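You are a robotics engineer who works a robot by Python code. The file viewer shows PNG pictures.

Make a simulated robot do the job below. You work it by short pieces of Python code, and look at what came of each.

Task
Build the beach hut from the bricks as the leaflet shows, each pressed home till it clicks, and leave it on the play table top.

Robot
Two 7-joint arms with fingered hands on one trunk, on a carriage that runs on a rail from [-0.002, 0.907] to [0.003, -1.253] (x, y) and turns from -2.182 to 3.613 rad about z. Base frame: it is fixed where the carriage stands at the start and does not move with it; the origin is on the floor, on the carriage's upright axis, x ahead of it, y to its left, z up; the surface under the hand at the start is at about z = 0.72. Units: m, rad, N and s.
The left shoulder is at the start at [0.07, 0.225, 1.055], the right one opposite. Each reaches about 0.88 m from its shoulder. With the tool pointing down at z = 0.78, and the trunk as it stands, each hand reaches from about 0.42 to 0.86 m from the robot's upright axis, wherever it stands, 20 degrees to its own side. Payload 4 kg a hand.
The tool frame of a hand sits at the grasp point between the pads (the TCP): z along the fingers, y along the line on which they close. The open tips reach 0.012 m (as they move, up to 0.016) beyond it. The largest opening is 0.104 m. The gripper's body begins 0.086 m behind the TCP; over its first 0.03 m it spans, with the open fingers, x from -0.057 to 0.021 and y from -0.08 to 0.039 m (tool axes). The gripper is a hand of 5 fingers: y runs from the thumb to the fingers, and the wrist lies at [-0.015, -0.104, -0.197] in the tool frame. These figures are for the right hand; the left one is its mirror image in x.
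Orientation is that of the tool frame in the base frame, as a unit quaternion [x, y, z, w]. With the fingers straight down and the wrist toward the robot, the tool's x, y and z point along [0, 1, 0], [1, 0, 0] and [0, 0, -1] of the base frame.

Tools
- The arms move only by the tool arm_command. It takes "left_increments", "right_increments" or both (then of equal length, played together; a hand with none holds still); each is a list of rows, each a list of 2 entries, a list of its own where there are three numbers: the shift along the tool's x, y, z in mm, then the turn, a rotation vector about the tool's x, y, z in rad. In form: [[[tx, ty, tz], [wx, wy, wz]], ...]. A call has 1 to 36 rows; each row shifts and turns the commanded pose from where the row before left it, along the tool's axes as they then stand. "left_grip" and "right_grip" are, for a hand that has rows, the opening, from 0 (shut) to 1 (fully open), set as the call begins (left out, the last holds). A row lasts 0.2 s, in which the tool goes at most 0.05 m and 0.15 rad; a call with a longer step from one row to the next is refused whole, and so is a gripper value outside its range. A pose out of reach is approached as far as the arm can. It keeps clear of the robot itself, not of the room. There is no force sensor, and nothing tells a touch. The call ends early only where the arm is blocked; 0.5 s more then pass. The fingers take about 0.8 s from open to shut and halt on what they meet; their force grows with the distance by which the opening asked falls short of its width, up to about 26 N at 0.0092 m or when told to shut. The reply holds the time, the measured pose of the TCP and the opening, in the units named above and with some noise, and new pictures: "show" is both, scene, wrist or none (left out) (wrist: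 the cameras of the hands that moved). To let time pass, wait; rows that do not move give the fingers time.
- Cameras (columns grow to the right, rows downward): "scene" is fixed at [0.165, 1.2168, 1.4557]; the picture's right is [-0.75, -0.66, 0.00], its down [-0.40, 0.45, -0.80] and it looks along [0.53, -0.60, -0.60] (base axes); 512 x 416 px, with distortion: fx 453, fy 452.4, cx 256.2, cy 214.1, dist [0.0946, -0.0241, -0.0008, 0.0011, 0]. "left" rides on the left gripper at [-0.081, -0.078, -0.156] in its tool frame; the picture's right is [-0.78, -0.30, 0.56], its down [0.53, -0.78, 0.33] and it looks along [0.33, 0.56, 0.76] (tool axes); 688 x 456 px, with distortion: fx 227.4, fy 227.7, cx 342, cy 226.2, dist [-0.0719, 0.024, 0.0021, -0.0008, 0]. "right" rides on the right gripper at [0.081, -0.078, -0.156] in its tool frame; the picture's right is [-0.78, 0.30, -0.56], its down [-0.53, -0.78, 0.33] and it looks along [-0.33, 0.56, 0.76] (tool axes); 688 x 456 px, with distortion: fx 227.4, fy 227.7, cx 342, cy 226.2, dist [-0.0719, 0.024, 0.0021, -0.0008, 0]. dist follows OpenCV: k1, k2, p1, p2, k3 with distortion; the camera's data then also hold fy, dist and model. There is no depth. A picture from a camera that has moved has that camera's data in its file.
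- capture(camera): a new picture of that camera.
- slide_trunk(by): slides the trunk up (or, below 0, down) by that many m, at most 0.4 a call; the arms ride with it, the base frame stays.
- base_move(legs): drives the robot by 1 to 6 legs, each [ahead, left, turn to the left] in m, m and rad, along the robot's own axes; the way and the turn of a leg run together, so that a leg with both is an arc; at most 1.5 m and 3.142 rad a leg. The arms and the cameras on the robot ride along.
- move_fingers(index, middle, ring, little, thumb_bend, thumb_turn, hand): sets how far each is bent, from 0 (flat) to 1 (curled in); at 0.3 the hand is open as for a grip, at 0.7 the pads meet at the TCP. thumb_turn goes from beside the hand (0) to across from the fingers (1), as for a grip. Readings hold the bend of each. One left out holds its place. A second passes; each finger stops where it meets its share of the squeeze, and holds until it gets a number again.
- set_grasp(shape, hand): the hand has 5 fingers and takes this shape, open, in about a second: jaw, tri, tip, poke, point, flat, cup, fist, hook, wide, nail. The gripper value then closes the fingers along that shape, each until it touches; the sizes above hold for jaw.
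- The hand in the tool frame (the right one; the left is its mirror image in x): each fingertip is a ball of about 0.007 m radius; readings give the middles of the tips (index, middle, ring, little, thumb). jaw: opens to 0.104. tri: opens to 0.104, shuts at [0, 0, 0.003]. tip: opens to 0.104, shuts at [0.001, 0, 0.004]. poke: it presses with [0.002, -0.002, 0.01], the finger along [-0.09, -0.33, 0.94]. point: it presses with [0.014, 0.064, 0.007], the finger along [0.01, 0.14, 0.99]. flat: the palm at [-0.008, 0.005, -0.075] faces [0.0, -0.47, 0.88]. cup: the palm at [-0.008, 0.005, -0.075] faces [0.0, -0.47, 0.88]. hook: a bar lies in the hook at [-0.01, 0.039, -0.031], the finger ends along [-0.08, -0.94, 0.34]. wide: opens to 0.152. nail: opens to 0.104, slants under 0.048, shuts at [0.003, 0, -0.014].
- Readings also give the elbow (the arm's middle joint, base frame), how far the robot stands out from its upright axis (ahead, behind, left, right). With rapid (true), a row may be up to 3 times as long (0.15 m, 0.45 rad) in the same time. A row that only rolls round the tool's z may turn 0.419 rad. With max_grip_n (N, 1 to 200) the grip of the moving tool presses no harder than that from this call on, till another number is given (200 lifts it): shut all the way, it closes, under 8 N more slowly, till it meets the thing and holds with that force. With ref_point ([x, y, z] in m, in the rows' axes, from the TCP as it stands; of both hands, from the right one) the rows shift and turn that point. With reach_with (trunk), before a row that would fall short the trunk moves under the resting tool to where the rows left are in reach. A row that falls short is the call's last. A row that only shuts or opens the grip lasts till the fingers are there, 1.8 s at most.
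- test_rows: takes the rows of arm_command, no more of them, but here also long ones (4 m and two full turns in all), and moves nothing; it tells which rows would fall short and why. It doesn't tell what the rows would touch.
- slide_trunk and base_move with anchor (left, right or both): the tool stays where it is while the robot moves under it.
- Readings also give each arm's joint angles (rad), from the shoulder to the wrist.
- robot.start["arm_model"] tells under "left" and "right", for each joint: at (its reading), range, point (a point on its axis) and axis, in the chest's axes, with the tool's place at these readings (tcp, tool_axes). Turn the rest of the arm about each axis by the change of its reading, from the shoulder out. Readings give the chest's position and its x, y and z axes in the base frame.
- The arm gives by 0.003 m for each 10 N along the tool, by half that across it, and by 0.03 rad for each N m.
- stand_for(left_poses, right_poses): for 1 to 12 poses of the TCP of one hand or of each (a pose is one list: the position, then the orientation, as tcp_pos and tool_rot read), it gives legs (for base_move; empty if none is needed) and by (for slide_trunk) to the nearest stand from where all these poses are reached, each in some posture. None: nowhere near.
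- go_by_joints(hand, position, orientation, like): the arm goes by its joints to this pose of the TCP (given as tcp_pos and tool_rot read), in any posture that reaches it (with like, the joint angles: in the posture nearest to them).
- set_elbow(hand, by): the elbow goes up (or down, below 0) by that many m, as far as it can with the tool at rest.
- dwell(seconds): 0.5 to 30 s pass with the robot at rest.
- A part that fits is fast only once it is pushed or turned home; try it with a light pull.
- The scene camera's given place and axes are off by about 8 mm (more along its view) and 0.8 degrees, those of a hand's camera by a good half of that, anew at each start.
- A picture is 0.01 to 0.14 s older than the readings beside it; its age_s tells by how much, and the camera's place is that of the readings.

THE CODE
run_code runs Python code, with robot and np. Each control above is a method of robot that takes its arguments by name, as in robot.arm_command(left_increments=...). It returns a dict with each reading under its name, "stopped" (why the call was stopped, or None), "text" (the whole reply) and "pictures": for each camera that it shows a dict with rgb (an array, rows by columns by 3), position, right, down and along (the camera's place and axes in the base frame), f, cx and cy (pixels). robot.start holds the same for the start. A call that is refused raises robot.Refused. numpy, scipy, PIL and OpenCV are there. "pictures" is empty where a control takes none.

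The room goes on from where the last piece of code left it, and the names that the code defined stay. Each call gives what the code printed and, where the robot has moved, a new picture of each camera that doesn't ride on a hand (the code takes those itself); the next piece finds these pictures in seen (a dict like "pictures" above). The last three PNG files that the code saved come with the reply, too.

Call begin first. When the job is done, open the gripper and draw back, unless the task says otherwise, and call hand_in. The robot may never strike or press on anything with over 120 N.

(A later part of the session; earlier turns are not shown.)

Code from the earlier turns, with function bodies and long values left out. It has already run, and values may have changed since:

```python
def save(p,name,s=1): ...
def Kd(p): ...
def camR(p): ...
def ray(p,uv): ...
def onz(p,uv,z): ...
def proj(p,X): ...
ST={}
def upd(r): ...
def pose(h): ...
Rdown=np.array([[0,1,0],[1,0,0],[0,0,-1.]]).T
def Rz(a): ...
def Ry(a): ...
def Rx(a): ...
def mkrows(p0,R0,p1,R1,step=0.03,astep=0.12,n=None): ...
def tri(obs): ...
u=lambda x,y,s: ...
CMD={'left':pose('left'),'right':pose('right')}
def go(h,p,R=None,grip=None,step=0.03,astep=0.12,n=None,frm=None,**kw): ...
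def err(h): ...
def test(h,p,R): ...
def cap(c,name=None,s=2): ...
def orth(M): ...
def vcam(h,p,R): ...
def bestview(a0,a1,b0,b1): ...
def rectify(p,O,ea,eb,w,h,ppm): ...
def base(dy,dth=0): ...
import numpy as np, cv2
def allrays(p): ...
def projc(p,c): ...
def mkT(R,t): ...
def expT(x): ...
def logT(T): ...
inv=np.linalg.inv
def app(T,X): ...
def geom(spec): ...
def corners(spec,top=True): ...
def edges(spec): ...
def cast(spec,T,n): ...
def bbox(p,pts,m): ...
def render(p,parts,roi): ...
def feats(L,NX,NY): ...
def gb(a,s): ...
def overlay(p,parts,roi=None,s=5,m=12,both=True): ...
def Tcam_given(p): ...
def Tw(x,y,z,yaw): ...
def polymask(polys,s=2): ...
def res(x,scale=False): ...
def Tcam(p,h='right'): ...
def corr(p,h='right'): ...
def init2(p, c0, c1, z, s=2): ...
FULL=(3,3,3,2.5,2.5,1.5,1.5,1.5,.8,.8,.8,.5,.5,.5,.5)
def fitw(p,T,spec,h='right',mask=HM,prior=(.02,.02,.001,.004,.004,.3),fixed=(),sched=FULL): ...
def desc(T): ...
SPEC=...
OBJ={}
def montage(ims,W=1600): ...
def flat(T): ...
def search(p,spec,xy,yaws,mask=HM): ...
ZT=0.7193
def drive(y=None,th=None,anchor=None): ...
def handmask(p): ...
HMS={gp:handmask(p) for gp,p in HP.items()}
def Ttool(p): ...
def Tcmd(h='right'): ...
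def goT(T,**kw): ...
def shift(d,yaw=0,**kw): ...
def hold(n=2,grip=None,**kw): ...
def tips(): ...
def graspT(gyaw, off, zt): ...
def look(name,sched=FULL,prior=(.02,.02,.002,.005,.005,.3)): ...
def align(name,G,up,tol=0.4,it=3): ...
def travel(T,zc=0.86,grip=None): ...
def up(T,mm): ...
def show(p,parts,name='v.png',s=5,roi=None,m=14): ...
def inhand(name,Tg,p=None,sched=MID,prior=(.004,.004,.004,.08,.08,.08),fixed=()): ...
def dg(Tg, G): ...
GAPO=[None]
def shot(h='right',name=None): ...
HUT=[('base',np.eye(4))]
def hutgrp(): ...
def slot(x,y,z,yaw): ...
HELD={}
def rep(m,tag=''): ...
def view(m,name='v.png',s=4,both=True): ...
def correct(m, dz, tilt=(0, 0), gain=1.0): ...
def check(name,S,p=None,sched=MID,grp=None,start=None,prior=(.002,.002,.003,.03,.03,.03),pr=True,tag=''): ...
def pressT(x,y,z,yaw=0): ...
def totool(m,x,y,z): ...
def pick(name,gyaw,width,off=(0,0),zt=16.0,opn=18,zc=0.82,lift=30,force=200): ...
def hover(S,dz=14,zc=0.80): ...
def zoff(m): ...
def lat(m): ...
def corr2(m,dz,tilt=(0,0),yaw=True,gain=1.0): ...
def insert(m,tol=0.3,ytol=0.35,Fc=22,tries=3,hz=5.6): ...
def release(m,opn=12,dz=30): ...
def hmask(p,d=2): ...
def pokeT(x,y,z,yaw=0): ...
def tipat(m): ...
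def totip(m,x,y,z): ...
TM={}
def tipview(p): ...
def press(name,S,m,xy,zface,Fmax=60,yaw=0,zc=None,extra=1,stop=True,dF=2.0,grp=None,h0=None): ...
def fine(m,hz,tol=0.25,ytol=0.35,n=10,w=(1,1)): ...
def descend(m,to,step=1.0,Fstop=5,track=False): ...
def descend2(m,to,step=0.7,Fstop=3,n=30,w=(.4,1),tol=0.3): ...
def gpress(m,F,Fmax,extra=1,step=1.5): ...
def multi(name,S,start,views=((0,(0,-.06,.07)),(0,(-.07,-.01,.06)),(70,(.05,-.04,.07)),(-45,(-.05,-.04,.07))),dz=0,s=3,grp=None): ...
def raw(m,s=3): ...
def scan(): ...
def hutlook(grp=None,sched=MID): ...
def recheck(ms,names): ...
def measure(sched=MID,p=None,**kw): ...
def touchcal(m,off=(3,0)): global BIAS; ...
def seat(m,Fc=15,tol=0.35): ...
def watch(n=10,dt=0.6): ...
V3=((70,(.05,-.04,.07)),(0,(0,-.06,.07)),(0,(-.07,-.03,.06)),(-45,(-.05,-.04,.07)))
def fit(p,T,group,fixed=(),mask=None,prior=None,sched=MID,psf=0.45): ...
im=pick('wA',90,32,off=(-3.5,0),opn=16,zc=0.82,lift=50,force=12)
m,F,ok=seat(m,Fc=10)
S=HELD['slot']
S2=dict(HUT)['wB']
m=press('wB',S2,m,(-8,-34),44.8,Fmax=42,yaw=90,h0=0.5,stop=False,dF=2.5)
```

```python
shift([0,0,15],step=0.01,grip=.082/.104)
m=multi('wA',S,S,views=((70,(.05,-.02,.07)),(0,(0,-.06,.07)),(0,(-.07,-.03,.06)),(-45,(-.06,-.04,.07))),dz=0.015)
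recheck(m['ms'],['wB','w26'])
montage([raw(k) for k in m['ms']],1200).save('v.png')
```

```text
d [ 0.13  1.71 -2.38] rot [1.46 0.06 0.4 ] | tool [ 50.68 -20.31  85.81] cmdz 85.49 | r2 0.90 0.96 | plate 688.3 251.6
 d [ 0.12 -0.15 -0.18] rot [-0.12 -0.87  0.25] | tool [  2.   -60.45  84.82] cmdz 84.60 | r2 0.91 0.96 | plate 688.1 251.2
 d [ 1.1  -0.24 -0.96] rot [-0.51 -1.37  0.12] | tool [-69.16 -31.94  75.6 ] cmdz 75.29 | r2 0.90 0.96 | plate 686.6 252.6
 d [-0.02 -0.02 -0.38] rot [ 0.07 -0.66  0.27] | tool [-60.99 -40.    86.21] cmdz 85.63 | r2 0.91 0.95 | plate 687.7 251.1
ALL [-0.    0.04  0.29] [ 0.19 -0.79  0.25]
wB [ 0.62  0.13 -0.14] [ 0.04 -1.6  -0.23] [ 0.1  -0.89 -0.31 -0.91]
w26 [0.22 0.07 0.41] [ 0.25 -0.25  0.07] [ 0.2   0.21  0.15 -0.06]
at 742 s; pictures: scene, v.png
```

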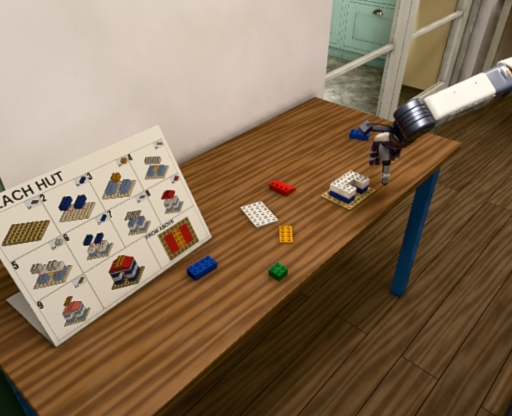

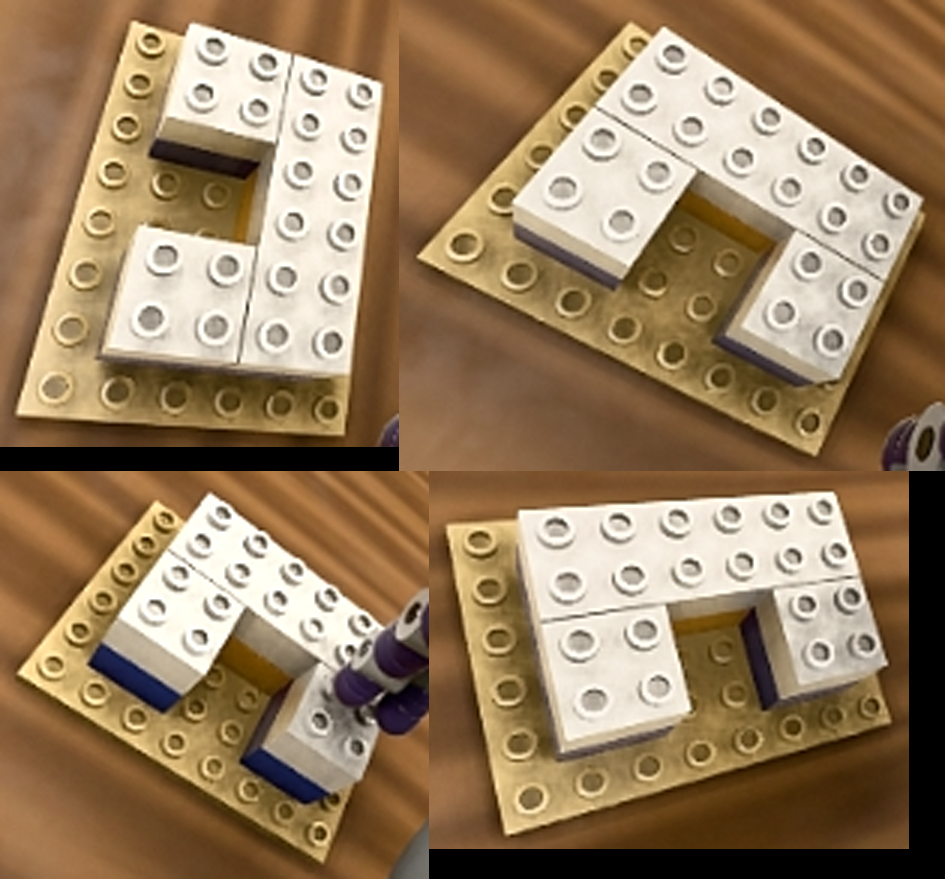

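```python
go('right',[0.63,0.30,0.84],Rz(30)@Rdown)
drive(y=0.70); print(ST['robot x, y, heading'])
im=pick('blueA',180,64,zc=0.82,lift=50); HELD['e']=0.5
go('right',[0.66,0.62,0.85],Rz(10)@Rdown)
drive(y=0.40); print(ST['robot x, y, heading'])
m=hover(slot(0,-32,44.8,180),dz=14,zc=0.83)
montage([im,view(m,None,s=3)],1300).save('v.png')
```

```text
[-0.0047, 0.6961, 0.603]
blueA r2 0.86 xyz 765.7 739.9 718.6 yaw -94.41 tilt 0.60 0.05 | corr [ 1.36 -0.68 -0.48] [-0.01 -0.28  0.22]
blueA r2 0.85 xyz 765.2 738.3 719.4 yaw -94.40 tilt 0.50 0.03 | corr [-0.47 -0.23 -0.34] [ 0.04 -0.24  0.23]
blueA r2 0.80 xyz 766.0 740.0 718.9 yaw -94.26 tilt 0.51 0.04 | corr [ 0.93  0.36 -2.4 ] [-0.03 -0.03  0.02]
open dev mm [ 0.18 -0.17 -0.06] deg [ 0.59 -0.07 -0.02] 0.81
lift dev mm [-1.46 -0.6   0.61] deg [ 0.78  0.15 -0.47] 0.79 0.052 [[8.0, 37.4, 3.5], [-7.6, 36.1, 4.5], [0.7, -35.8, 2.6]]
[-0.0013, 0.4038, 0.606]
hover d [ 2.38  0.28 14.37] rot [-0.49 -0.52 -0.2 ] | tool [  0.73 -32.29  74.84] cmdz 75.81 | r2 0.90 0.82 | plate 687.7 250.9
at 769 s; pictures: scene, v.png
```

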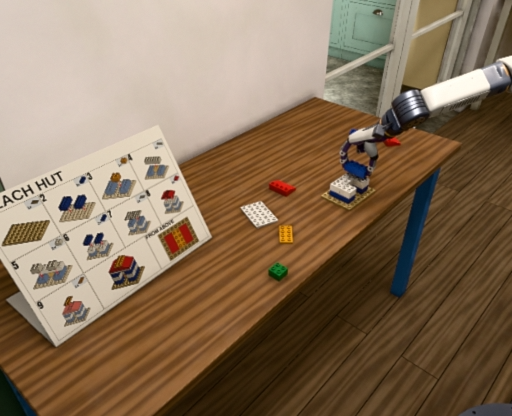

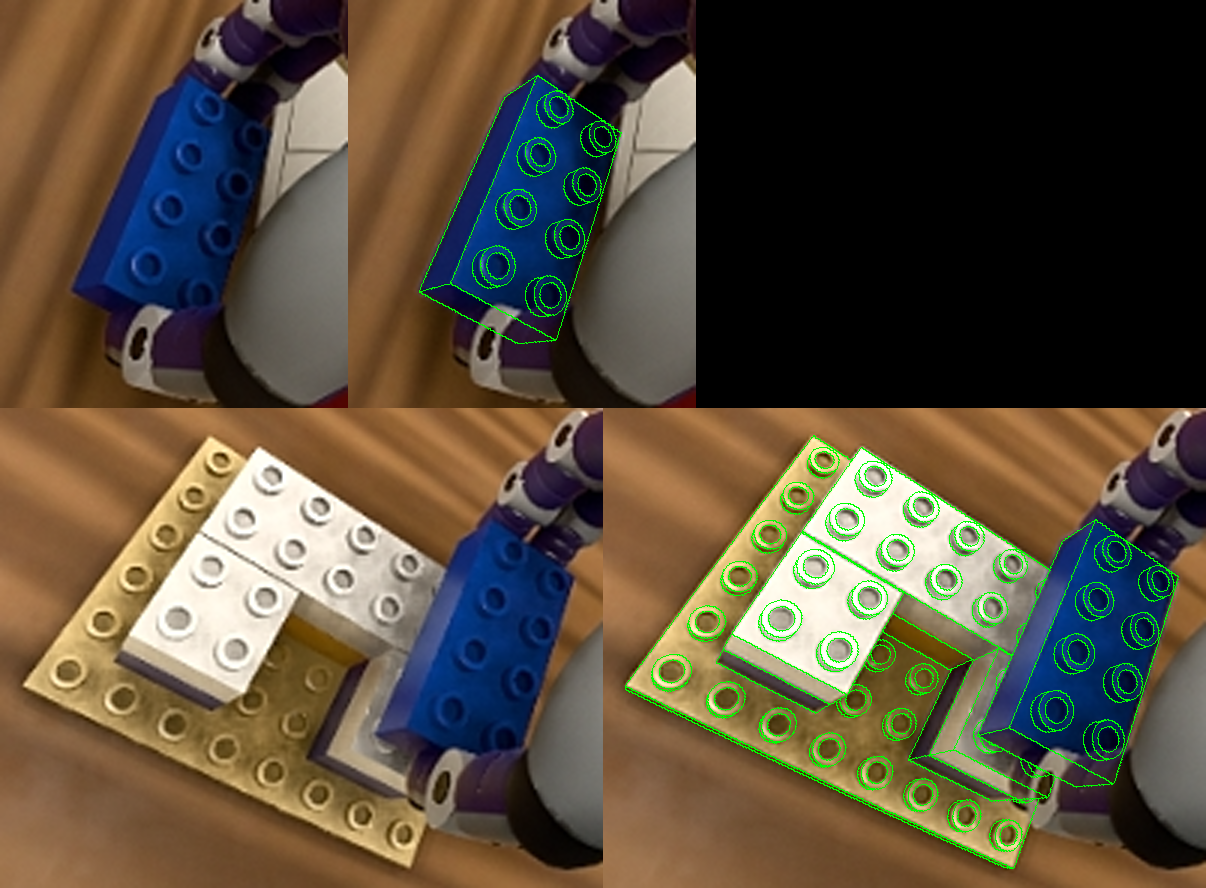

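```python
BIAS=np.array([0.15,-0.1])
corr2(m,7.5,tilt=m['rv'][:2]*0.7); m=measure(); rep(m,'a')
m,F,ok=seat(m,Fc=15); print(ok)
if ok: m=gpress(m,F+2,60,extra=2,step=2)
```

```text
a d [-0.33 -0.36  7.72] rot [-0.13  0.1  -0.28] | tool [ -1.75 -33.06  68.13] cmdz 68.95 | r2 0.91 0.82 | plate 687.3 251.5
c d [-0.35  0.31  5.26] rot [-0.12  0.33 -0.34] | tool [ -1.5  -32.57  65.32] cmdz 66.73 | r2 0.91 0.84 | plate 688.6 250.9
c d [ 0.52 -0.29  5.33] rot [-0.06  0.28  0.16] | tool [ -0.7  -33.16  65.49] cmdz 66.73 | r2 0.90 0.82 | plate 688.3 250.7
c d [-0.35  0.61  5.37] rot [-0.12  0.46  0.16] | tool [ -1.41 -32.31  65.37] cmdz 66.73 | r2 0.91 0.85 | plate 687.7 251.0
c d [ 0.48 -0.19  5.16] rot [-0.08  0.23  0.17] | tool [ -0.74 -33.06  65.29] cmdz 66.73 | r2 0.90 0.83 | plate 688.7 251.6
F  3 d [ 0.47 -0.19  5.22] rot [-0.07  0.25  0.16] | tool [ -0.74 -33.06  65.35] cmdz 65.93 | r2 0.90 0.82 | plate 688.7 251.6
F  1 d [ 0.37 -0.1   3.99] rot [-0.09  0.37  0.17] | tool [ -0.72 -33.02  64.01] cmdz 65.13 | r2 0.91 0.83 | plate 687.0 252.4
F  1 d [ 0.38 -0.3   3.12] rot [0.43 0.22 0.21] | tool [ -0.68 -33.07  63.16] cmdz 64.33 | r2 0.91 0.85 | plate 687.4 251.0
F  3 d [ 0.48 -0.28  2.96] rot [ 0.32 -0.03  0.15] | tool [ -0.74 -33.    63.  ] cmdz 63.53 | r2 0.91 0.84 | plate 687.4 251.0
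F  5 d [ 0.43 -0.27  2.86] rot [0.23 0.06 0.06] | tool [ -0.76 -32.96  62.86] cmdz 62.73 | r2 0.91 0.84 | plate 687.5 251.0
F 13 d [ 0.2  -0.15  2.79] rot [ 0.05  0.2  -0.06] | tool [ -0.75 -32.82  62.29] cmdz 59.80 | r2 0.91 0.85 | plate 688.5 251.9
True
F 20 d [ 0.03 -0.13  2.71] rot [-0.19  0.33 -0.15] | tool [ -0.69 -32.77  61.89] cmdz 57.80 | r2 0.91 0.86 | plate 687.3 250.5
F 26 d [-0.04 -0.1   2.69] rot [-0.25  0.24 -0.12] | tool [ -0.68 -32.75  61.67] cmdz 55.80 | r2 0.91 0.85 | plate 687.2 250.5
F 32 d [-0.18  0.02  2.78] rot [-0.24  0.26 -0.26] | tool [ -0.65 -32.68  61.34] cmdz 53.80 | r2 0.91 0.85 | plate 688.3 251.9
F 38 d [-0.09 -0.05  2.63] rot [-0.33  0.1  -0.18] | tool [ -0.6  -32.62  61.15] cmdz 51.80 | r2 0.91 0.85 | plate 688.3 252.0
F 43 d [-0.19  0.    2.64] rot [-0.55  0.09 -0.25] | tool [ -0.5  -32.52  60.8 ] cmdz 49.80 | r2 0.91 0.86 | plate 687.4 250.3
F 41 d [-0.06  0.1  -0.1 ] rot [-0.05 -0.   -0.07] | tool [ -0.36 -32.54  58.13] cmdz 47.80 | r2 0.92 0.88 | plate 687.5 251.4
F 47 d [-0.02  0.11 -0.13] rot [ 0.09 -0.04 -0.08] | tool [ -0.32 -32.52  57.91] cmdz 45.80 | r2 0.91 0.89 | plate 687.5 251.5
F 53 d [-0.05  0.11 -0.09] rot [-0.    0.06 -0.05] | tool [ -0.18 -32.44  57.53] cmdz 43.80 | r2 0.92 0.89 | plate 687.5 250.3
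unl d [ 1.63 -1.41 -2.44] rot [-0.99 -1.12  0.46] | tool [ -0.38 -32.66  58.88] cmdz 59.28 | r2 0.91 0.84 | plate 686.4 252.1
dev mm [-2.25  1.14 -0.91] deg [1.62 1.25 0.32]
at 790 s; pictures: scene
```

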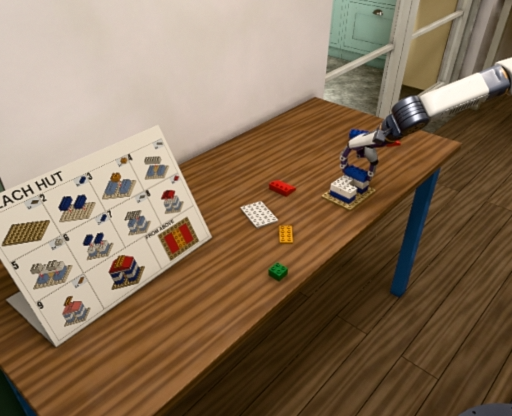

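```python
S=HELD['slot']; m['rel']=S
m=release(m,opn=14)
HUT.append(('blueA',S))
go('right',[0.66,0.20,0.85],Rz(10)@Rdown)
drive(y=0.10); print(ST['robot x, y, heading'])
im=pick('blueD',180,64,opn=16,zc=0.82,lift=50); HELD['e']=0.5
go('right',[0.70,0.0,0.86],Rz(10)@Rdown)
drive(y=0.33); print(ST['robot x, y, heading'])
m=hover(slot(0,32,44.8,180),dz=14,zc=0.85)
montage([im,view(m,None,s=3)],1300).save('v.png')
```

```text
rel d [ 0.3  -0.09 -0.71] rot [ 0.21 -0.2   0.07] | tool [ -0.08 -32.69  87.27] cmdz 89.28 | r2 0.90 0.90 | plate 685.7 249.9
[0.0014, 0.0973, 0.607]
blueD r2 0.88 xyz 851.4 -63.2 719.0 yaw -157.51 tilt 0.28 0.05 | corr [ 1.04 -1.62 -0.44] [ 0.03 -0.01  0.1 ]
blueD r2 0.88 xyz 851.1 -63.2 719.8 yaw -157.50 tilt 0.32 0.18 | corr [-0.23 -0.26 -0.44] [0.09 0.02 0.04]
blueD r2 0.88 xyz 850.7 -62.7 719.0 yaw -157.42 tilt 0.35 -0.03 | corr [ 0.09 -0.26 -2.9 ] [0.15 0.04 0.12]
open dev mm [-0.14  0.21  0.16] deg [0.29 0.19 0.1 ] 0.86
lift dev mm [-0.63  0.53 -0.02] deg [ 0.93  0.38 -0.25] 0.84 0.0529 [[8.0, 34.9, 3.8], [-9.1, 34.5, 4.1], [-0.2, -37.3, 2.3]]
[0.0009, 0.3291, 0.608]
hover d [-2.21 -2.13 14.58] rot [-1.48  0.36  0.24] | tool [-2.19 30.02 74.15] cmdz 74.93 | r2 0.91 0.84 | plate 686.4 252.1
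at 816 s; pictures: scene, v.png
```

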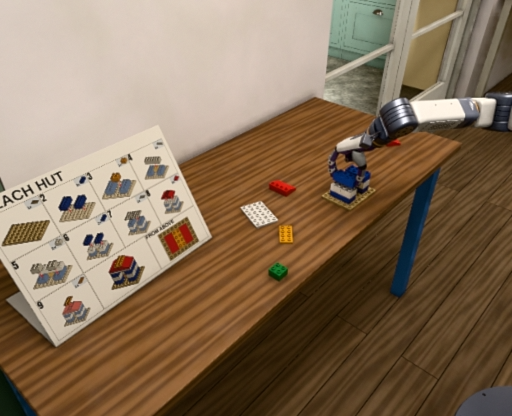

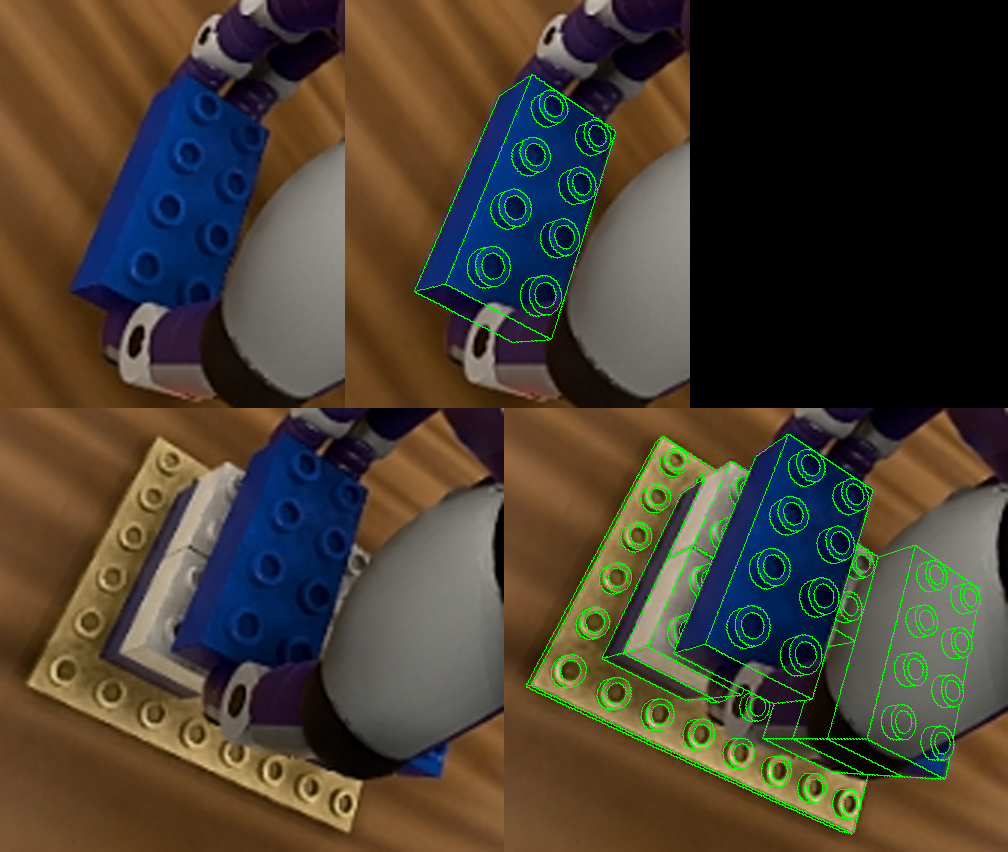

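```python
corr2(m,7.5,tilt=m['rv'][:2]*0.7); m=measure(); rep(m,'a')
m,F,ok=seat(m,Fc=15); print(ok)
if ok:
    m=gpress(m,F+2,62,extra=2,step=2)
```

```text
a d [ 0.99 -0.2   6.68] rot [-0.31 -0.76 -0.36] | tool [ 0.23 31.9  67.11] cmdz 67.85 | r2 0.92 0.83 | plate 685.4 250.9
c d [ 1.72 -0.48  4.54] rot [-0.71 -1.84 -0.26] | tool [ 0.21 31.71 65.99] cmdz 66.67 | r2 0.91 0.86 | plate 687.5 250.7
c d [-0.26 -0.64  6.63] rot [-0.35 -0.98  1.1 ] | tool [-1.12 31.69 67.16] cmdz 67.64 | r2 0.91 0.85 | plate 686.6 252.0
c d [ 0.82 -0.06  4.83] rot [-0.88 -1.16  0.25] | tool [-0.34 32.47 65.96] cmdz 66.51 | r2 0.92 0.87 | plate 687.1 251.4
c d [-1.51  0.78  7.06] rot [-0.13 -0.55 -0.22] | tool [-1.8  32.45 66.97] cmdz 67.18 | r2 0.92 0.89 | plate 686.9 251.6
c d [ 2.67 -0.85  2.42] rot [-0.93 -2.27 -0.79] | tool [ 0.27 31.75 65.02] cmdz 65.62 | r2 0.91 0.89 | plate 685.8 252.4
c d [-1.18  0.17  7.64] rot [ 0.14 -0.58  0.44] | tool [-1.73 32.32 68.08] cmdz 68.70 | r2 0.91 0.86 | plate 686.4 250.9
F  2 d [-0.34 -0.45  7.54] rot [ 0.17 -0.65  0.09] | tool [-1.05 31.56 67.99] cmdz 67.90 | r2 0.91 0.85 | plate 686.3 251.5
F  1 d [-0.36 -0.43  6.48] rot [ 0.32 -0.68  0.12] | tool [-1.07 31.49 66.88] cmdz 67.10 | r2 0.91 0.85 | plate 685.6 251.1
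F  1 d [0.38 0.41 5.49] rot [ 0.57 -0.65  0.31] | tool [-0.32 32.24 65.9 ] cmdz 66.30 | r2 0.92 0.89 | plate 685.8 251.7
F -0 d [0.48 0.22 4.32] rot [ 0.51 -0.78  0.28] | tool [-0.31 32.11 64.8 ] cmdz 65.50 | r2 0.91 0.90 | plate 686.8 250.6
F -1 d [0.24 0.06 3.65] rot [-0.3  -0.46  0.29] | tool [-0.32 32.06 63.89] cmdz 64.70 | r2 0.91 0.90 | plate 687.4 251.4
F  2 d [ 0.33 -0.03  3.52] rot [-0.33 -0.61  0.3 ] | tool [-0.36 32.05 63.9 ] cmdz 63.90 | r2 0.91 0.90 | plate 687.4 251.4
F  3 d [ 0.55 -0.68  2.78] rot [-0.83 -0.89  0.33] | tool [-0.43 31.43 63.46] cmdz 63.10 | r2 0.91 0.89 | plate 687.4 251.9
F  3 d [ 0.35 -0.45  2.98] rot [-0.14 -0.71  0.05] | tool [-0.52 31.45 63.39] cmdz 63.10 | r2 0.91 0.88 | plate 685.5 253.0
F  5 d [ 0.12 -0.28  3.16] rot [ 0.22 -0.54  0.02] | tool [-0.56 31.42 63.28] cmdz 62.30 | r2 0.91 0.89 | plate 685.5 253.0
F 13 d [-0.18 -0.02  3.41] rot [ 0.07 -0.27 -0.05] | tool [-0.27 31.59 62.61] cmdz 59.41 | r2 0.91 0.91 | plate 685.1 252.5
True
F 20 d [-0.38  0.12  3.56] rot [-0.06 -0.41 -0.05] | tool [-0.27 31.84 62.26] cmdz 57.41 | r2 0.91 0.91 | plate 685.0 252.5
F 26 d [-0.45  0.11  3.54] rot [-0.35 -0.37 -0.11] | tool [-0.16 31.95 61.99] cmdz 55.41 | r2 0.91 0.91 | plate 685.8 251.6
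F 32 d [-0.46  0.07  3.37] rot [-0.56 -0.37 -0.14] | tool [-0.08 32.09 61.68] cmdz 53.41 | r2 0.91 0.92 | plate 685.8 251.6
F 37 d [-0.46  0.13  3.42] rot [-0.61 -0.48 -0.06] | tool [ 0.02 32.2  61.39] cmdz 51.41 | r2 0.91 0.92 | plate 685.8 253.2
F 43 d [-0.46 -0.09  3.23] rot [-0.99 -0.44 -0.13] | tool [-0.12 32.03 61.16] cmdz 49.41 | r2 0.91 0.92 | plate 685.2 252.2
F 49 d [-0.21 -0.11  2.89] rot [-0.83 -0.92 -0.11] | tool [-0.13 32.05 60.83] cmdz 47.41 | r2 0.91 0.92 | plate 685.7 252.3
F 47 d [ 0.33 -0.6  -0.22] rot [-1.37 -1.25 -0.09] | tool [-0.13 32.02 58.36] cmdz 45.41 | r2 0.91 0.92 | plate 685.7 252.7
F 53 d [ 0.38 -0.63 -0.35] rot [-1.28 -1.18 -0.12] | tool [-0.09 32.02 58.05] cmdz 43.41 | r2 0.91 0.92 | plate 685.7 252.8
F 57 d [-0.11 -0.24  0.1 ] rot [-1.14 -0.65 -0.35] | tool [ 0.22 32.2  57.27] cmdz 41.41 | r2 0.91 0.93 | plate 685.5 252.1
unl d [ 1.58 -1.51 -2.17] rot [-1.62 -1.81  0.61] | tool [ 0.21 32.01 58.66] cmdz 58.20 | r2 0.91 0.90 | plate 686.1 252.6
dev mm [-1.34  1.99 -0.43] deg [2.55 0.98 0.31]
at 845 s; pictures: scene
```

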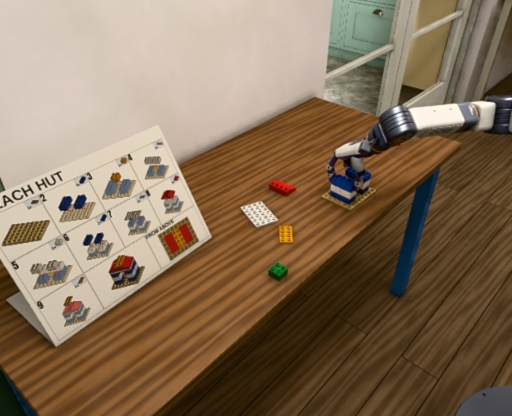

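```python
S=HELD['slot']; m['rel']=S
m=release(m,opn=16)
HUT.append(('blueD',S))
V4=((70,(.05,-.02,.07)),(0,(0,-.06,.07)),(0,(-.07,-.03,.06)),(-45,(-.06,-.04,.07)))
m=multi('blueD',S,S,views=V4,dz=0.035)
recheck(m['ms'],['blueA'])
montage([raw(k) for k in m['ms']],1200).save('v.png')
```

```text
rel d [ 0.94 -0.64 -1.46] rot [-0.83 -1.66  0.57] | tool [ 0.14 31.66 87.91] cmdz 88.20 | r2 0.92 0.93 | plate 684.4 251.9
 d [ 0.07  0.45 -0.33] rot [ 0.38 -0.3   0.18] | tool [ 50.14 -19.77 106.37] cmdz 105.21 | r2 0.86 0.88 | plate 685.6 251.2
 d [ 0.47  0.   -0.54] rot [-0.19 -1.28  0.  ] | tool [  1.44 -61.63 106.12] cmdz 104.92 | r2 0.88 0.86 | plate 683.9 251.8
 d [ 2.01  0.06 -2.12] rot [ 0.56 -1.59  0.2 ] | tool [-71.96 -33.09  95.36] cmdz 95.19 | r2 0.88 0.90 | plate 685.1 252.1
 d [ 0.51  0.03 -0.91] rot [ 0.38 -1.28  0.12] | tool [-59.6  -41.54 107.27] cmdz 106.12 | r2 0.87 0.91 | plate 684.5 252.6
ALL [ 0.27  0.17 -0.05] [ 0.31 -1.08  0.09]
blueA [ 0.27 -0.03  0.23] [ 0.14 -0.74  0.  ] [-0.52 -0.55 -3.23 -0.41]
at 861 s; pictures: scene, v.png
```

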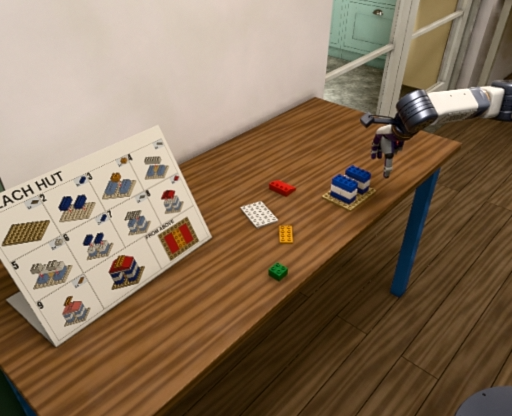

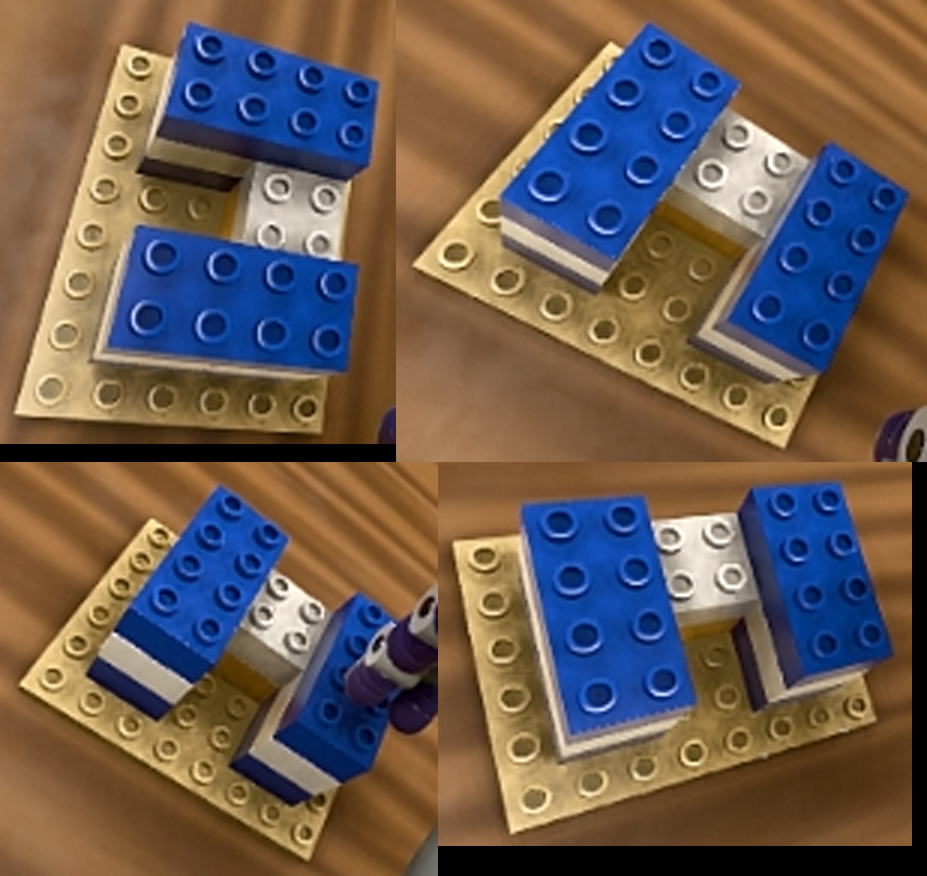

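```python
go('right',[0.64,0.33,0.86],Rz(20)@Rdown)
drive(y=0.48); print(ST['robot x, y, heading'])
def lowpick1(name,gyaw,width,opn=16,zc=0.84):
    G=graspT(gyaw,(0,0),11.0); GAPO[0]=None
    travel(up(flat(OBJ[name])@G,35),zc=zc,grip=(width+opn)/104)
    p,g,ok=align(name,G,35,tol=0.8,it=2)
    if not ok: raise Exception('align')
    shift([0,0,-30],step=0.012)
    p,g,ok=align(name,G,3,it=2,tol=0.6)
    if not ok: raise Exception('align')
    Tg=inv(up(G,3)); z0=None
    for i in range(8):
        p,g=inhand(name,Tg,prior=(.004,.004,.004,.02,.02,.05)); Tg=g['G']; t=inv(Tg)[:3,3]*1000; o=t[2]-CMD['right'][0][2]*1000
        if z0 is None: z0=o
        F=(o-z0)/.3; print('tool in part',t.round(2),'F %.0f'%F,round(g['r2'],2),tips())
        if F>5: break
        shift([0,0,-1])
    return G,Tg,p,g
G,Tg,p,g=lowpick1('wpl',90,64)
show(p,[(SPEC['wpl'],g['T'])],m=20,s=3)
```

```text
[-0.002, 0.4799, 0.606]
wpl r2 0.94 xyz 810.0 493.1 720.1 yaw -20.22 tilt -0.06 0.15 | corr [ 1.62 -1.99 -0.1 ] [-0.08  0.01  0.12]
wpl r2 0.94 xyz 809.7 494.6 720.9 yaw -20.16 tilt -0.18 0.23 | corr [-0.1  -0.11 -0.29] [ 0.   -0.03  0.17]
wpl r2 0.93 xyz 810.6 494.0 720.0 yaw -20.03 tilt -0.10 0.17 | corr [ 0.32  0.03 -2.37] [-0.03  0.01  0.2 ]
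wpl r2 0.94 xyz 811.2 494.6 720.6 yaw -20.10 tilt -0.11 0.13 | corr [ 0.32 -0.   -0.51] [-0.03 -0.   -0.29]
tool in part [-0.36 -0.14 14.52] F 0 0.94 [[7.8, 47.2, 4.2], [-8.4, 48.5, 4.1], [-0.5, -47.2, 3.3]]
tool in part [-0.39 -0.2  13.52] F -0 0.94 [[7.8, 47.2, 4.2], [-8.4, 48.5, 4.1], [-0.5, -47.2, 3.3]]
tool in part [-0.46 -0.19 12.6 ] F 0 0.93 [[7.8, 47.2, 4.2], [-8.4, 48.5, 4.1], [-0.5, -47.2, 3.3]]
tool in part [-0.09 -0.32 12.77] F 4 0.94 [[7.8, 47.2, 4.2], [-8.8, 47.3, 4.1], [-0.5, -47.2, 3.3]]
tool in part [-0.18  0.03 12.57] F 7 0.94 [[7.8, 47.2, 4.2], [-8.8, 47.3, 4.1], [-0.5, -47.2, 3.3]]
at 877 s; pictures: scene, v.png
```

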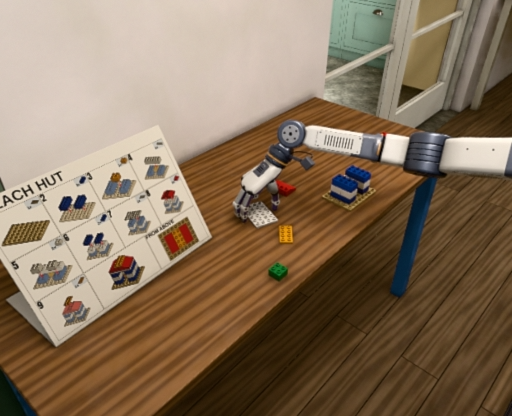

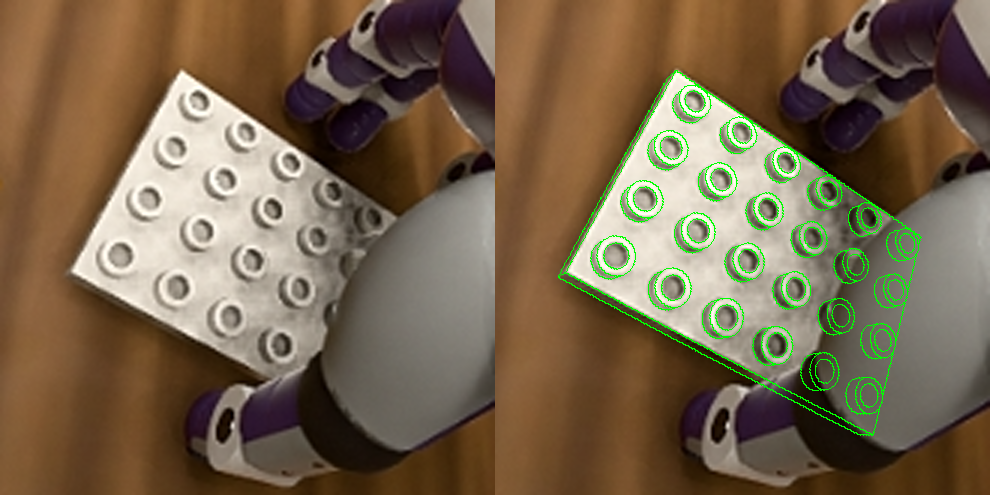

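```python
shift([0,0,1.0])
hold(3,grip=69/104); hold(6,grip=0.0,max_grip_n=8); GAPO[0]=0.06
p,g=inhand('wpl',Tg); print('shut',dg(g['G'],G),round(g['r2'],2),ST['right_finger_gap'],tips())
for dz in (3,4):
    shift([0,0,dz],step=0.002); p,g=inhand('wpl',g['G']); print('lift',dg(g['G'],G),round(g['r2'],2),ST['right_finger_gap'],tips(),desc(Tcam(p)@g['T']))
show(p,[(SPEC['wpl'],g['T'])],m=20,s=3)
```

```text
shut dev mm [ 0.44  0.84 -2.08] deg [ 0.08 -0.   -0.07] 0.93 0.0579 [[9.2, 37.4, 3.8], [-8.3, 37.0, 4.6], [0.6, -36.6, 3.4]]
lift dev mm [ 0.77  0.3  -5.71] deg [ 0.06  0.03 -0.14] 0.91 0.0503 [[9.4, 32.0, 3.0], [-8.8, 33.0, 2.6], [-0.5, -30.9, 2.9]] xyz 811.3 494.4 719.4 yaw -19.97 tilt -0.06 0.09
lift dev mm [ 2.11 -0.01 -8.06] deg [-1.71 -0.74 -1.42] 0.59 0.0402 [[8.4, 26.2, 4.4], [-9.3, 28.7, 3.0], [1.2, -25.9, 2.6]] xyz 812.7 493.1 721.3 yaw -21.31 tilt -1.61 -0.60
at 884 s; pictures: scene, v.png
```

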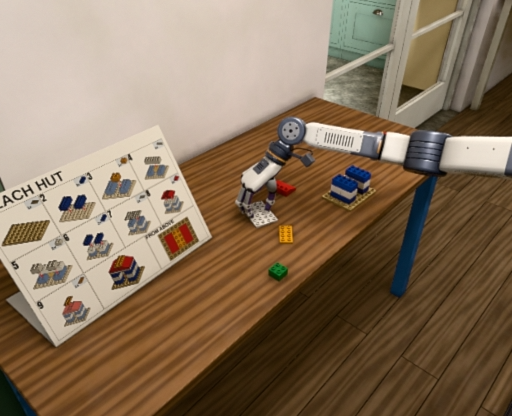

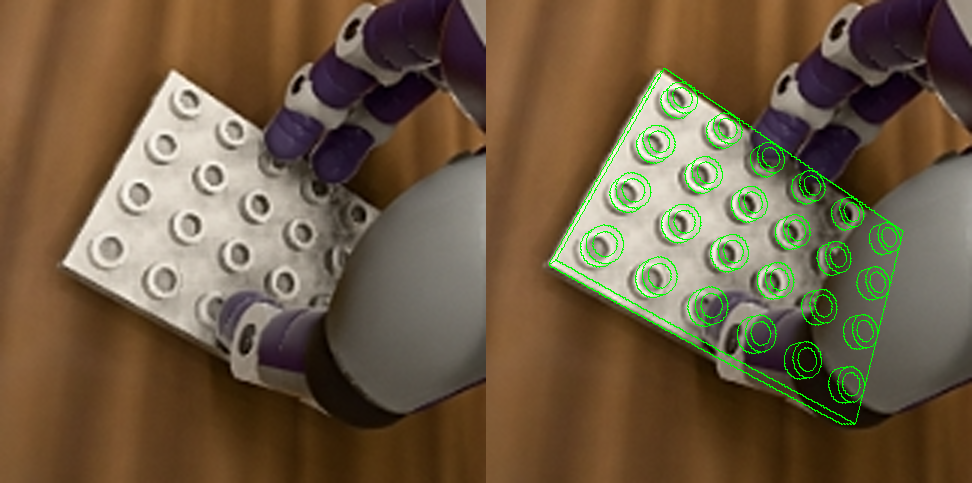

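```python
hold(4,grip=80/104); GAPO[0]=None
shift([0,0,25],step=0.01)
p,g=look('wpl'); print(desc(g['W']),g['r2'])
r=upd(robot.set_grasp(shape='nail',hand='right'))
ims=[]
for gp in (80,72,64,56,48,40,32):
    hold(5,grip=gp/104,max_grip_n=200); p=shot(); print(gp,ST['right_finger_gap'],tips()[0],tips()[2],ST['right_bend']); 
    ims.append(cv2.resize(p['rgb'][185:345,285:405],None,fx=2.5,fy=2.5,interpolation=cv2.INTER_CUBIC))
montage(ims,1250).save('v.png')
```

```text
xyz 811.1 493.4 720.4 yaw -20.86 tilt -0.19 0.27 0.9355056647187768
80 0.081 [-0.2, 47.3, 4.4] [0.2, -47.9, 3.5] [0.39, 0.93, 0.95, 0.96, 0.39, 0.99]
72 0.0723 [0.4, 43.6, 3.7] [0.5, -43.7, 2.9] [0.42, 0.93, 0.95, 0.96, 0.42, 1.0]
64 0.0642 [0.4, 39.5, -2.3] [-0.4, -39.9, -3.3] [0.48, 0.93, 0.95, 0.96, 0.39, 1.0]
56 0.0559 [0.2, 34.6, -8.1] [0.0, -35.8, -9.3] [0.54, 0.93, 0.95, 0.96, 0.38, 1.0]
48 0.0484 [1.2, 31.0, -13.9] [0.8, -31.6, -13.8] [0.6, 0.93, 0.95, 0.96, 0.39, 1.0]
40 0.0408 [1.4, 27.1, -14.1] [2.3, -27.7, -14.9] [0.64, 0.93, 0.95, 0.96, 0.43, 1.0]
32 0.0334 [1.6, 22.9, -13.8] [1.3, -24.5, -15.2] [0.7, 0.93, 0.95, 0.96, 0.5, 1.0]
at 904 s; pictures: scene, v.png
```

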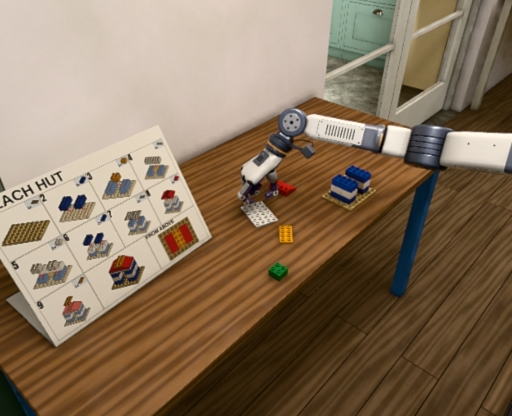

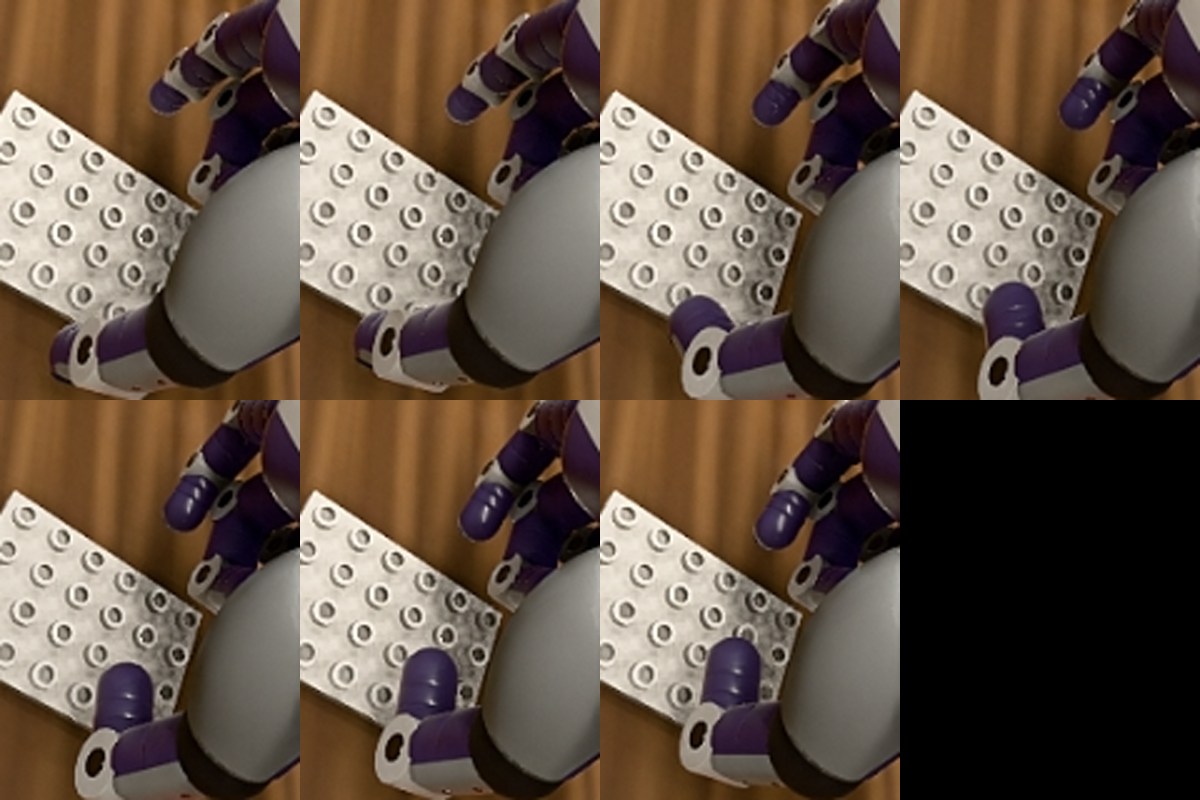

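```python
upd(robot.set_grasp(shape='tri',hand='right'))
hold(4,grip=18/104,max_grip_n=200)
HMS[.018]=TM['tri',0.17]
travel(mkT(Rdown,[0.60,0.38,0.80]),zc=0.82)
p=shot()
def table_edge(p,y0=0.36,y1=0.50):
    im=rectify(corr(p),np.array([0.62,y1,ZT]),np.array([0,-1.,0]),np.array([-1.,0,0]),y1-y0,0.09,4000)
    return im
im=table_edge(p); a=im.astype(float).mean(2); g_=cv2.GaussianBlur(a,(0,0),sigmaX=20,sigmaY=1.5); d_=np.diff(g_,axis=0)
for c in range(40,a.shape[1],100): print('y %.3f'%(0.5-c/4000),'x %.4f'%(0.62-(d_[:,c].argmin()+1)/4000))
montage([cv2.resize(p['rgb'],None,fx=1,fy=1),im],1300).save('v.png')
```

```text
y 0.490 x 0.5450
y 0.465 x 0.5450
y 0.440 x 0.5453
y 0.415 x 0.5455
y 0.390 x 0.5457
y 0.365 x 0.5460
at 912 s; pictures: scene, v.png
```

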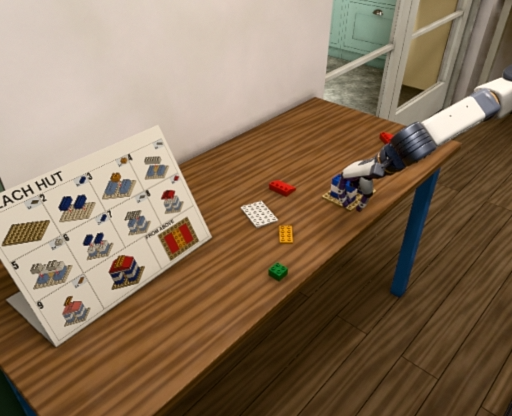

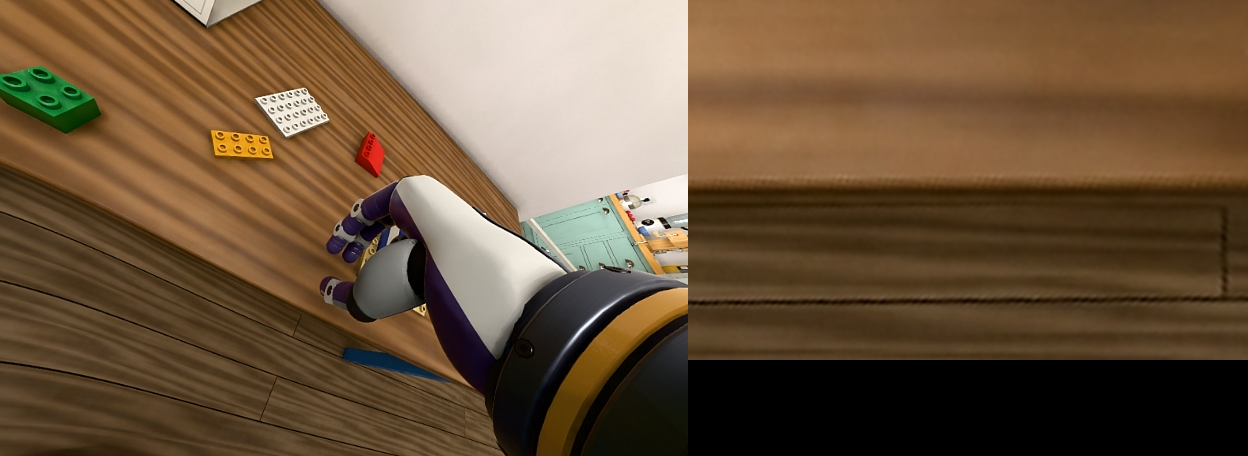

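```python
GD=graspT(0,(16,0),21.0)
travel(up(flat(OBJ['wpl'])@GD,20),zc=0.83)
p,g,ok=align('wpl',GD,20,tol=0.8,it=2)
shift([0,0,-15],step=0.01)
p,g,ok=align('wpl',GD,3,tol=0.6,it=2)
Tg=inv(up(GD,3)); z0=None
for i in range(9):
    p,g=inhand('wpl',Tg,prior=(.004,.004,.004,.02,.02,.05)); Tg=g['G']; t=inv(Tg)[:3,3]*1000; o=t[2]-CMD['right'][0][2]*1000
    if z0 is None: z0=o
    F=(o-z0)/.3; print('tool in part',t.round(2),'F %.0f'%F,round(g['r2'],2),tips())
    if F>6: break
    shift([0,0,-1])
def drag(x,y,yaw):
    global Tg,p,g
    T=Tw(x,y,0,yaw)@GD; go('right',[T[0,3],T[1,3],CMD['right'][0][2]],T[:3,:3],step=0.005,astep=0.02)
    p,g=inhand('wpl',Tg,prior=(.006,.006,.004,.02,.02,.1),sched=(4,4,3)+FULL); Tg=g['G']; W=Tcam(p)@g['T']; OBJ['wpl']=flat(W)
    print(desc(W),'| tool in part',(inv(Tg)[:3,3]*1000).round(1),round(g['r2'],2),tips(),err('right')[0].round(1))
drag(.805,.475,-17)
show(p,[(SPEC['wpl'],g['T'])],m=20,s=3)
```

```text
wpl r2 0.92 xyz 811.5 492.6 720.4 yaw -20.87 tilt 0.20 0.25 | corr [ 1.35 -1.27 -0.06] [0.03 0.09 0.24]
wpl r2 0.92 xyz 811.1 493.7 720.5 yaw -20.84 tilt 0.10 0.17 | corr [-0.12  0.2  -0.18] [-0.1  -0.07 -0.02]
wpl r2 0.91 xyz 810.9 492.2 720.2 yaw -20.76 tilt -0.05 0.15 | corr [-0.14 -0.2  -2.6 ] [-0.04 -0.19 -0.04]
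wpl r2 0.90 xyz 812.2 492.4 719.5 yaw -20.85 tilt 0.08 -0.02 | corr [-0.03 -0.19  0.35] [-0.08 -0.01 -0.04]
tool in part [15.97  0.23 23.68] F 0 0.9 [[8.6, 16.2, 3.9], [-8.3, 16.5, 4.2], [0.1, -17.1, 2.6]]
tool in part [15.96  0.21 22.63] F -0 0.9 [[8.6, 16.2, 3.9], [-8.3, 16.5, 4.2], [0.1, -17.1, 2.6]]
tool in part [15.91  0.22 21.56] F -0 0.9 [[8.6, 16.2, 3.9], [-8.3, 16.5, 4.2], [0.1, -17.1, 2.6]]
tool in part [15.98  0.06 20.93] F 1 0.9 [[8.6, 16.2, 3.9], [-8.7, 15.7, 4.8], [0.1, -17.1, 2.6]]
tool in part [15.74  0.06 20.58] F 3 0.9 [[8.6, 16.2, 3.9], [-8.7, 15.7, 4.8], [0.1, -17.1, 2.6]]
tool in part [15.34  0.11 20.79] F 7 0.9 [[8.6, 16.2, 3.9], [-8.3, 15.5, 4.4], [0.1, -17.1, 2.6]]
xyz 805.0 476.8 719.0 yaw -17.80 tilt 0.06 0.15 | tool in part [15.  -0.5 20.3] 0.91 [[8.1, 15.7, 4.5], [-8.3, 15.5, 4.4], [0.1, -17.1, 2.6]] [0.4 1.8 1.2]
at 929 s; pictures: scene, v.png
```

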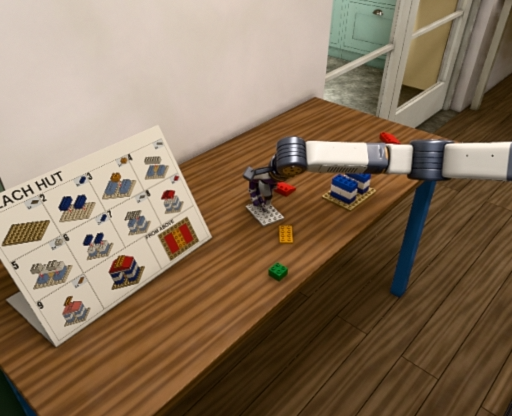

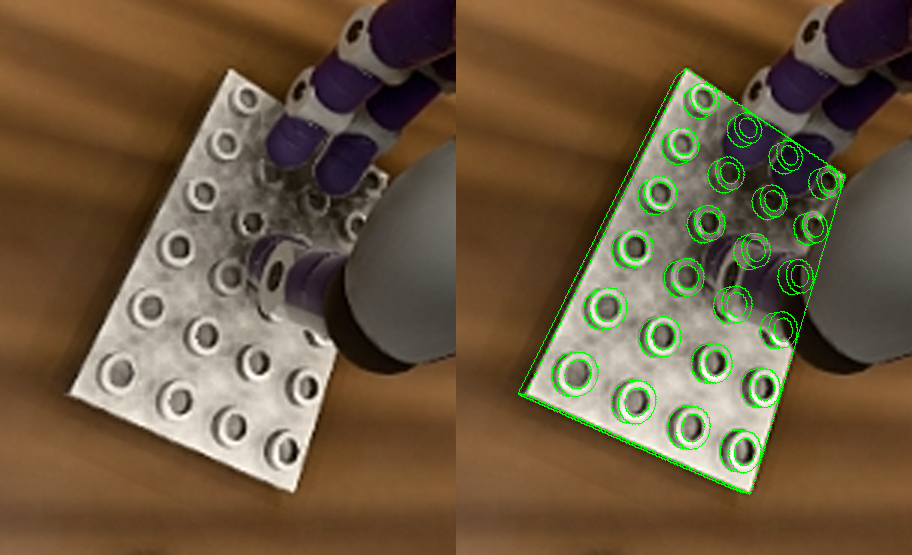

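```python
for x,y,yaw in [(.795,.445,-10),(.765,.427,-2),(.72,.417,0),(.665,.415,0),(.61,.415,0)]:
    drag(x,y,yaw)
    t=inv(Tg)[:3,3]*1000
    if abs(t[0]-16)>6 or abs(t[1])>9 or g['r2']<0.8: print('stop'); break
save(p,'v.png',1.5)
```

```text
xyz 793.4 449.6 719.1 yaw -11.29 tilt -0.08 0.12 | tool in part [15.6 -2.6 20.3] 0.91 [[9.1, 16.1, 3.5], [-8.6, 16.8, 3.3], [0.6, -17.1, 3.9]] [-0.8  2.1  1. ]
xyz 763.8 433.0 719.4 yaw -2.38 tilt -0.05 0.16 | tool in part [15.9 -3.2 20.7] 0.91 [[8.3, 16.3, 4.1], [-8.7, 16.2, 3.6], [0.6, -17.1, 3.9]] [-0.5  0.7  1.2]
xyz 719.3 421.6 720.9 yaw -0.71 tilt 0.00 0.22 | tool in part [16.  -3.4 20.8] 0.91 [[8.8, 15.2, 4.1], [-8.4, 15.5, 4.1], [0.6, -17.1, 3.9]] [-0.5 -0.5  1.7]
xyz 663.8 419.3 719.8 yaw -1.58 tilt 0.04 0.13 | tool in part [15.6 -2.9 20.8] 0.91 [[9.6, 15.6, 3.8], [-8.4, 15.5, 4.1], [0.6, -17.1, 3.9]] [-0.6  0.3  0.8]
xyz 610.2 416.0 720.3 yaw -0.97 tilt -0.11 -0.02 | tool in part [15.7 -2.1 20.7] 0.9 [[8.0, 15.6, 4.0], [-8.7, 16.8, 4.0], [0.6, -17.1, 3.9]] [0.1 0.7 0.1]
at 944 s; pictures: scene, v.png
```

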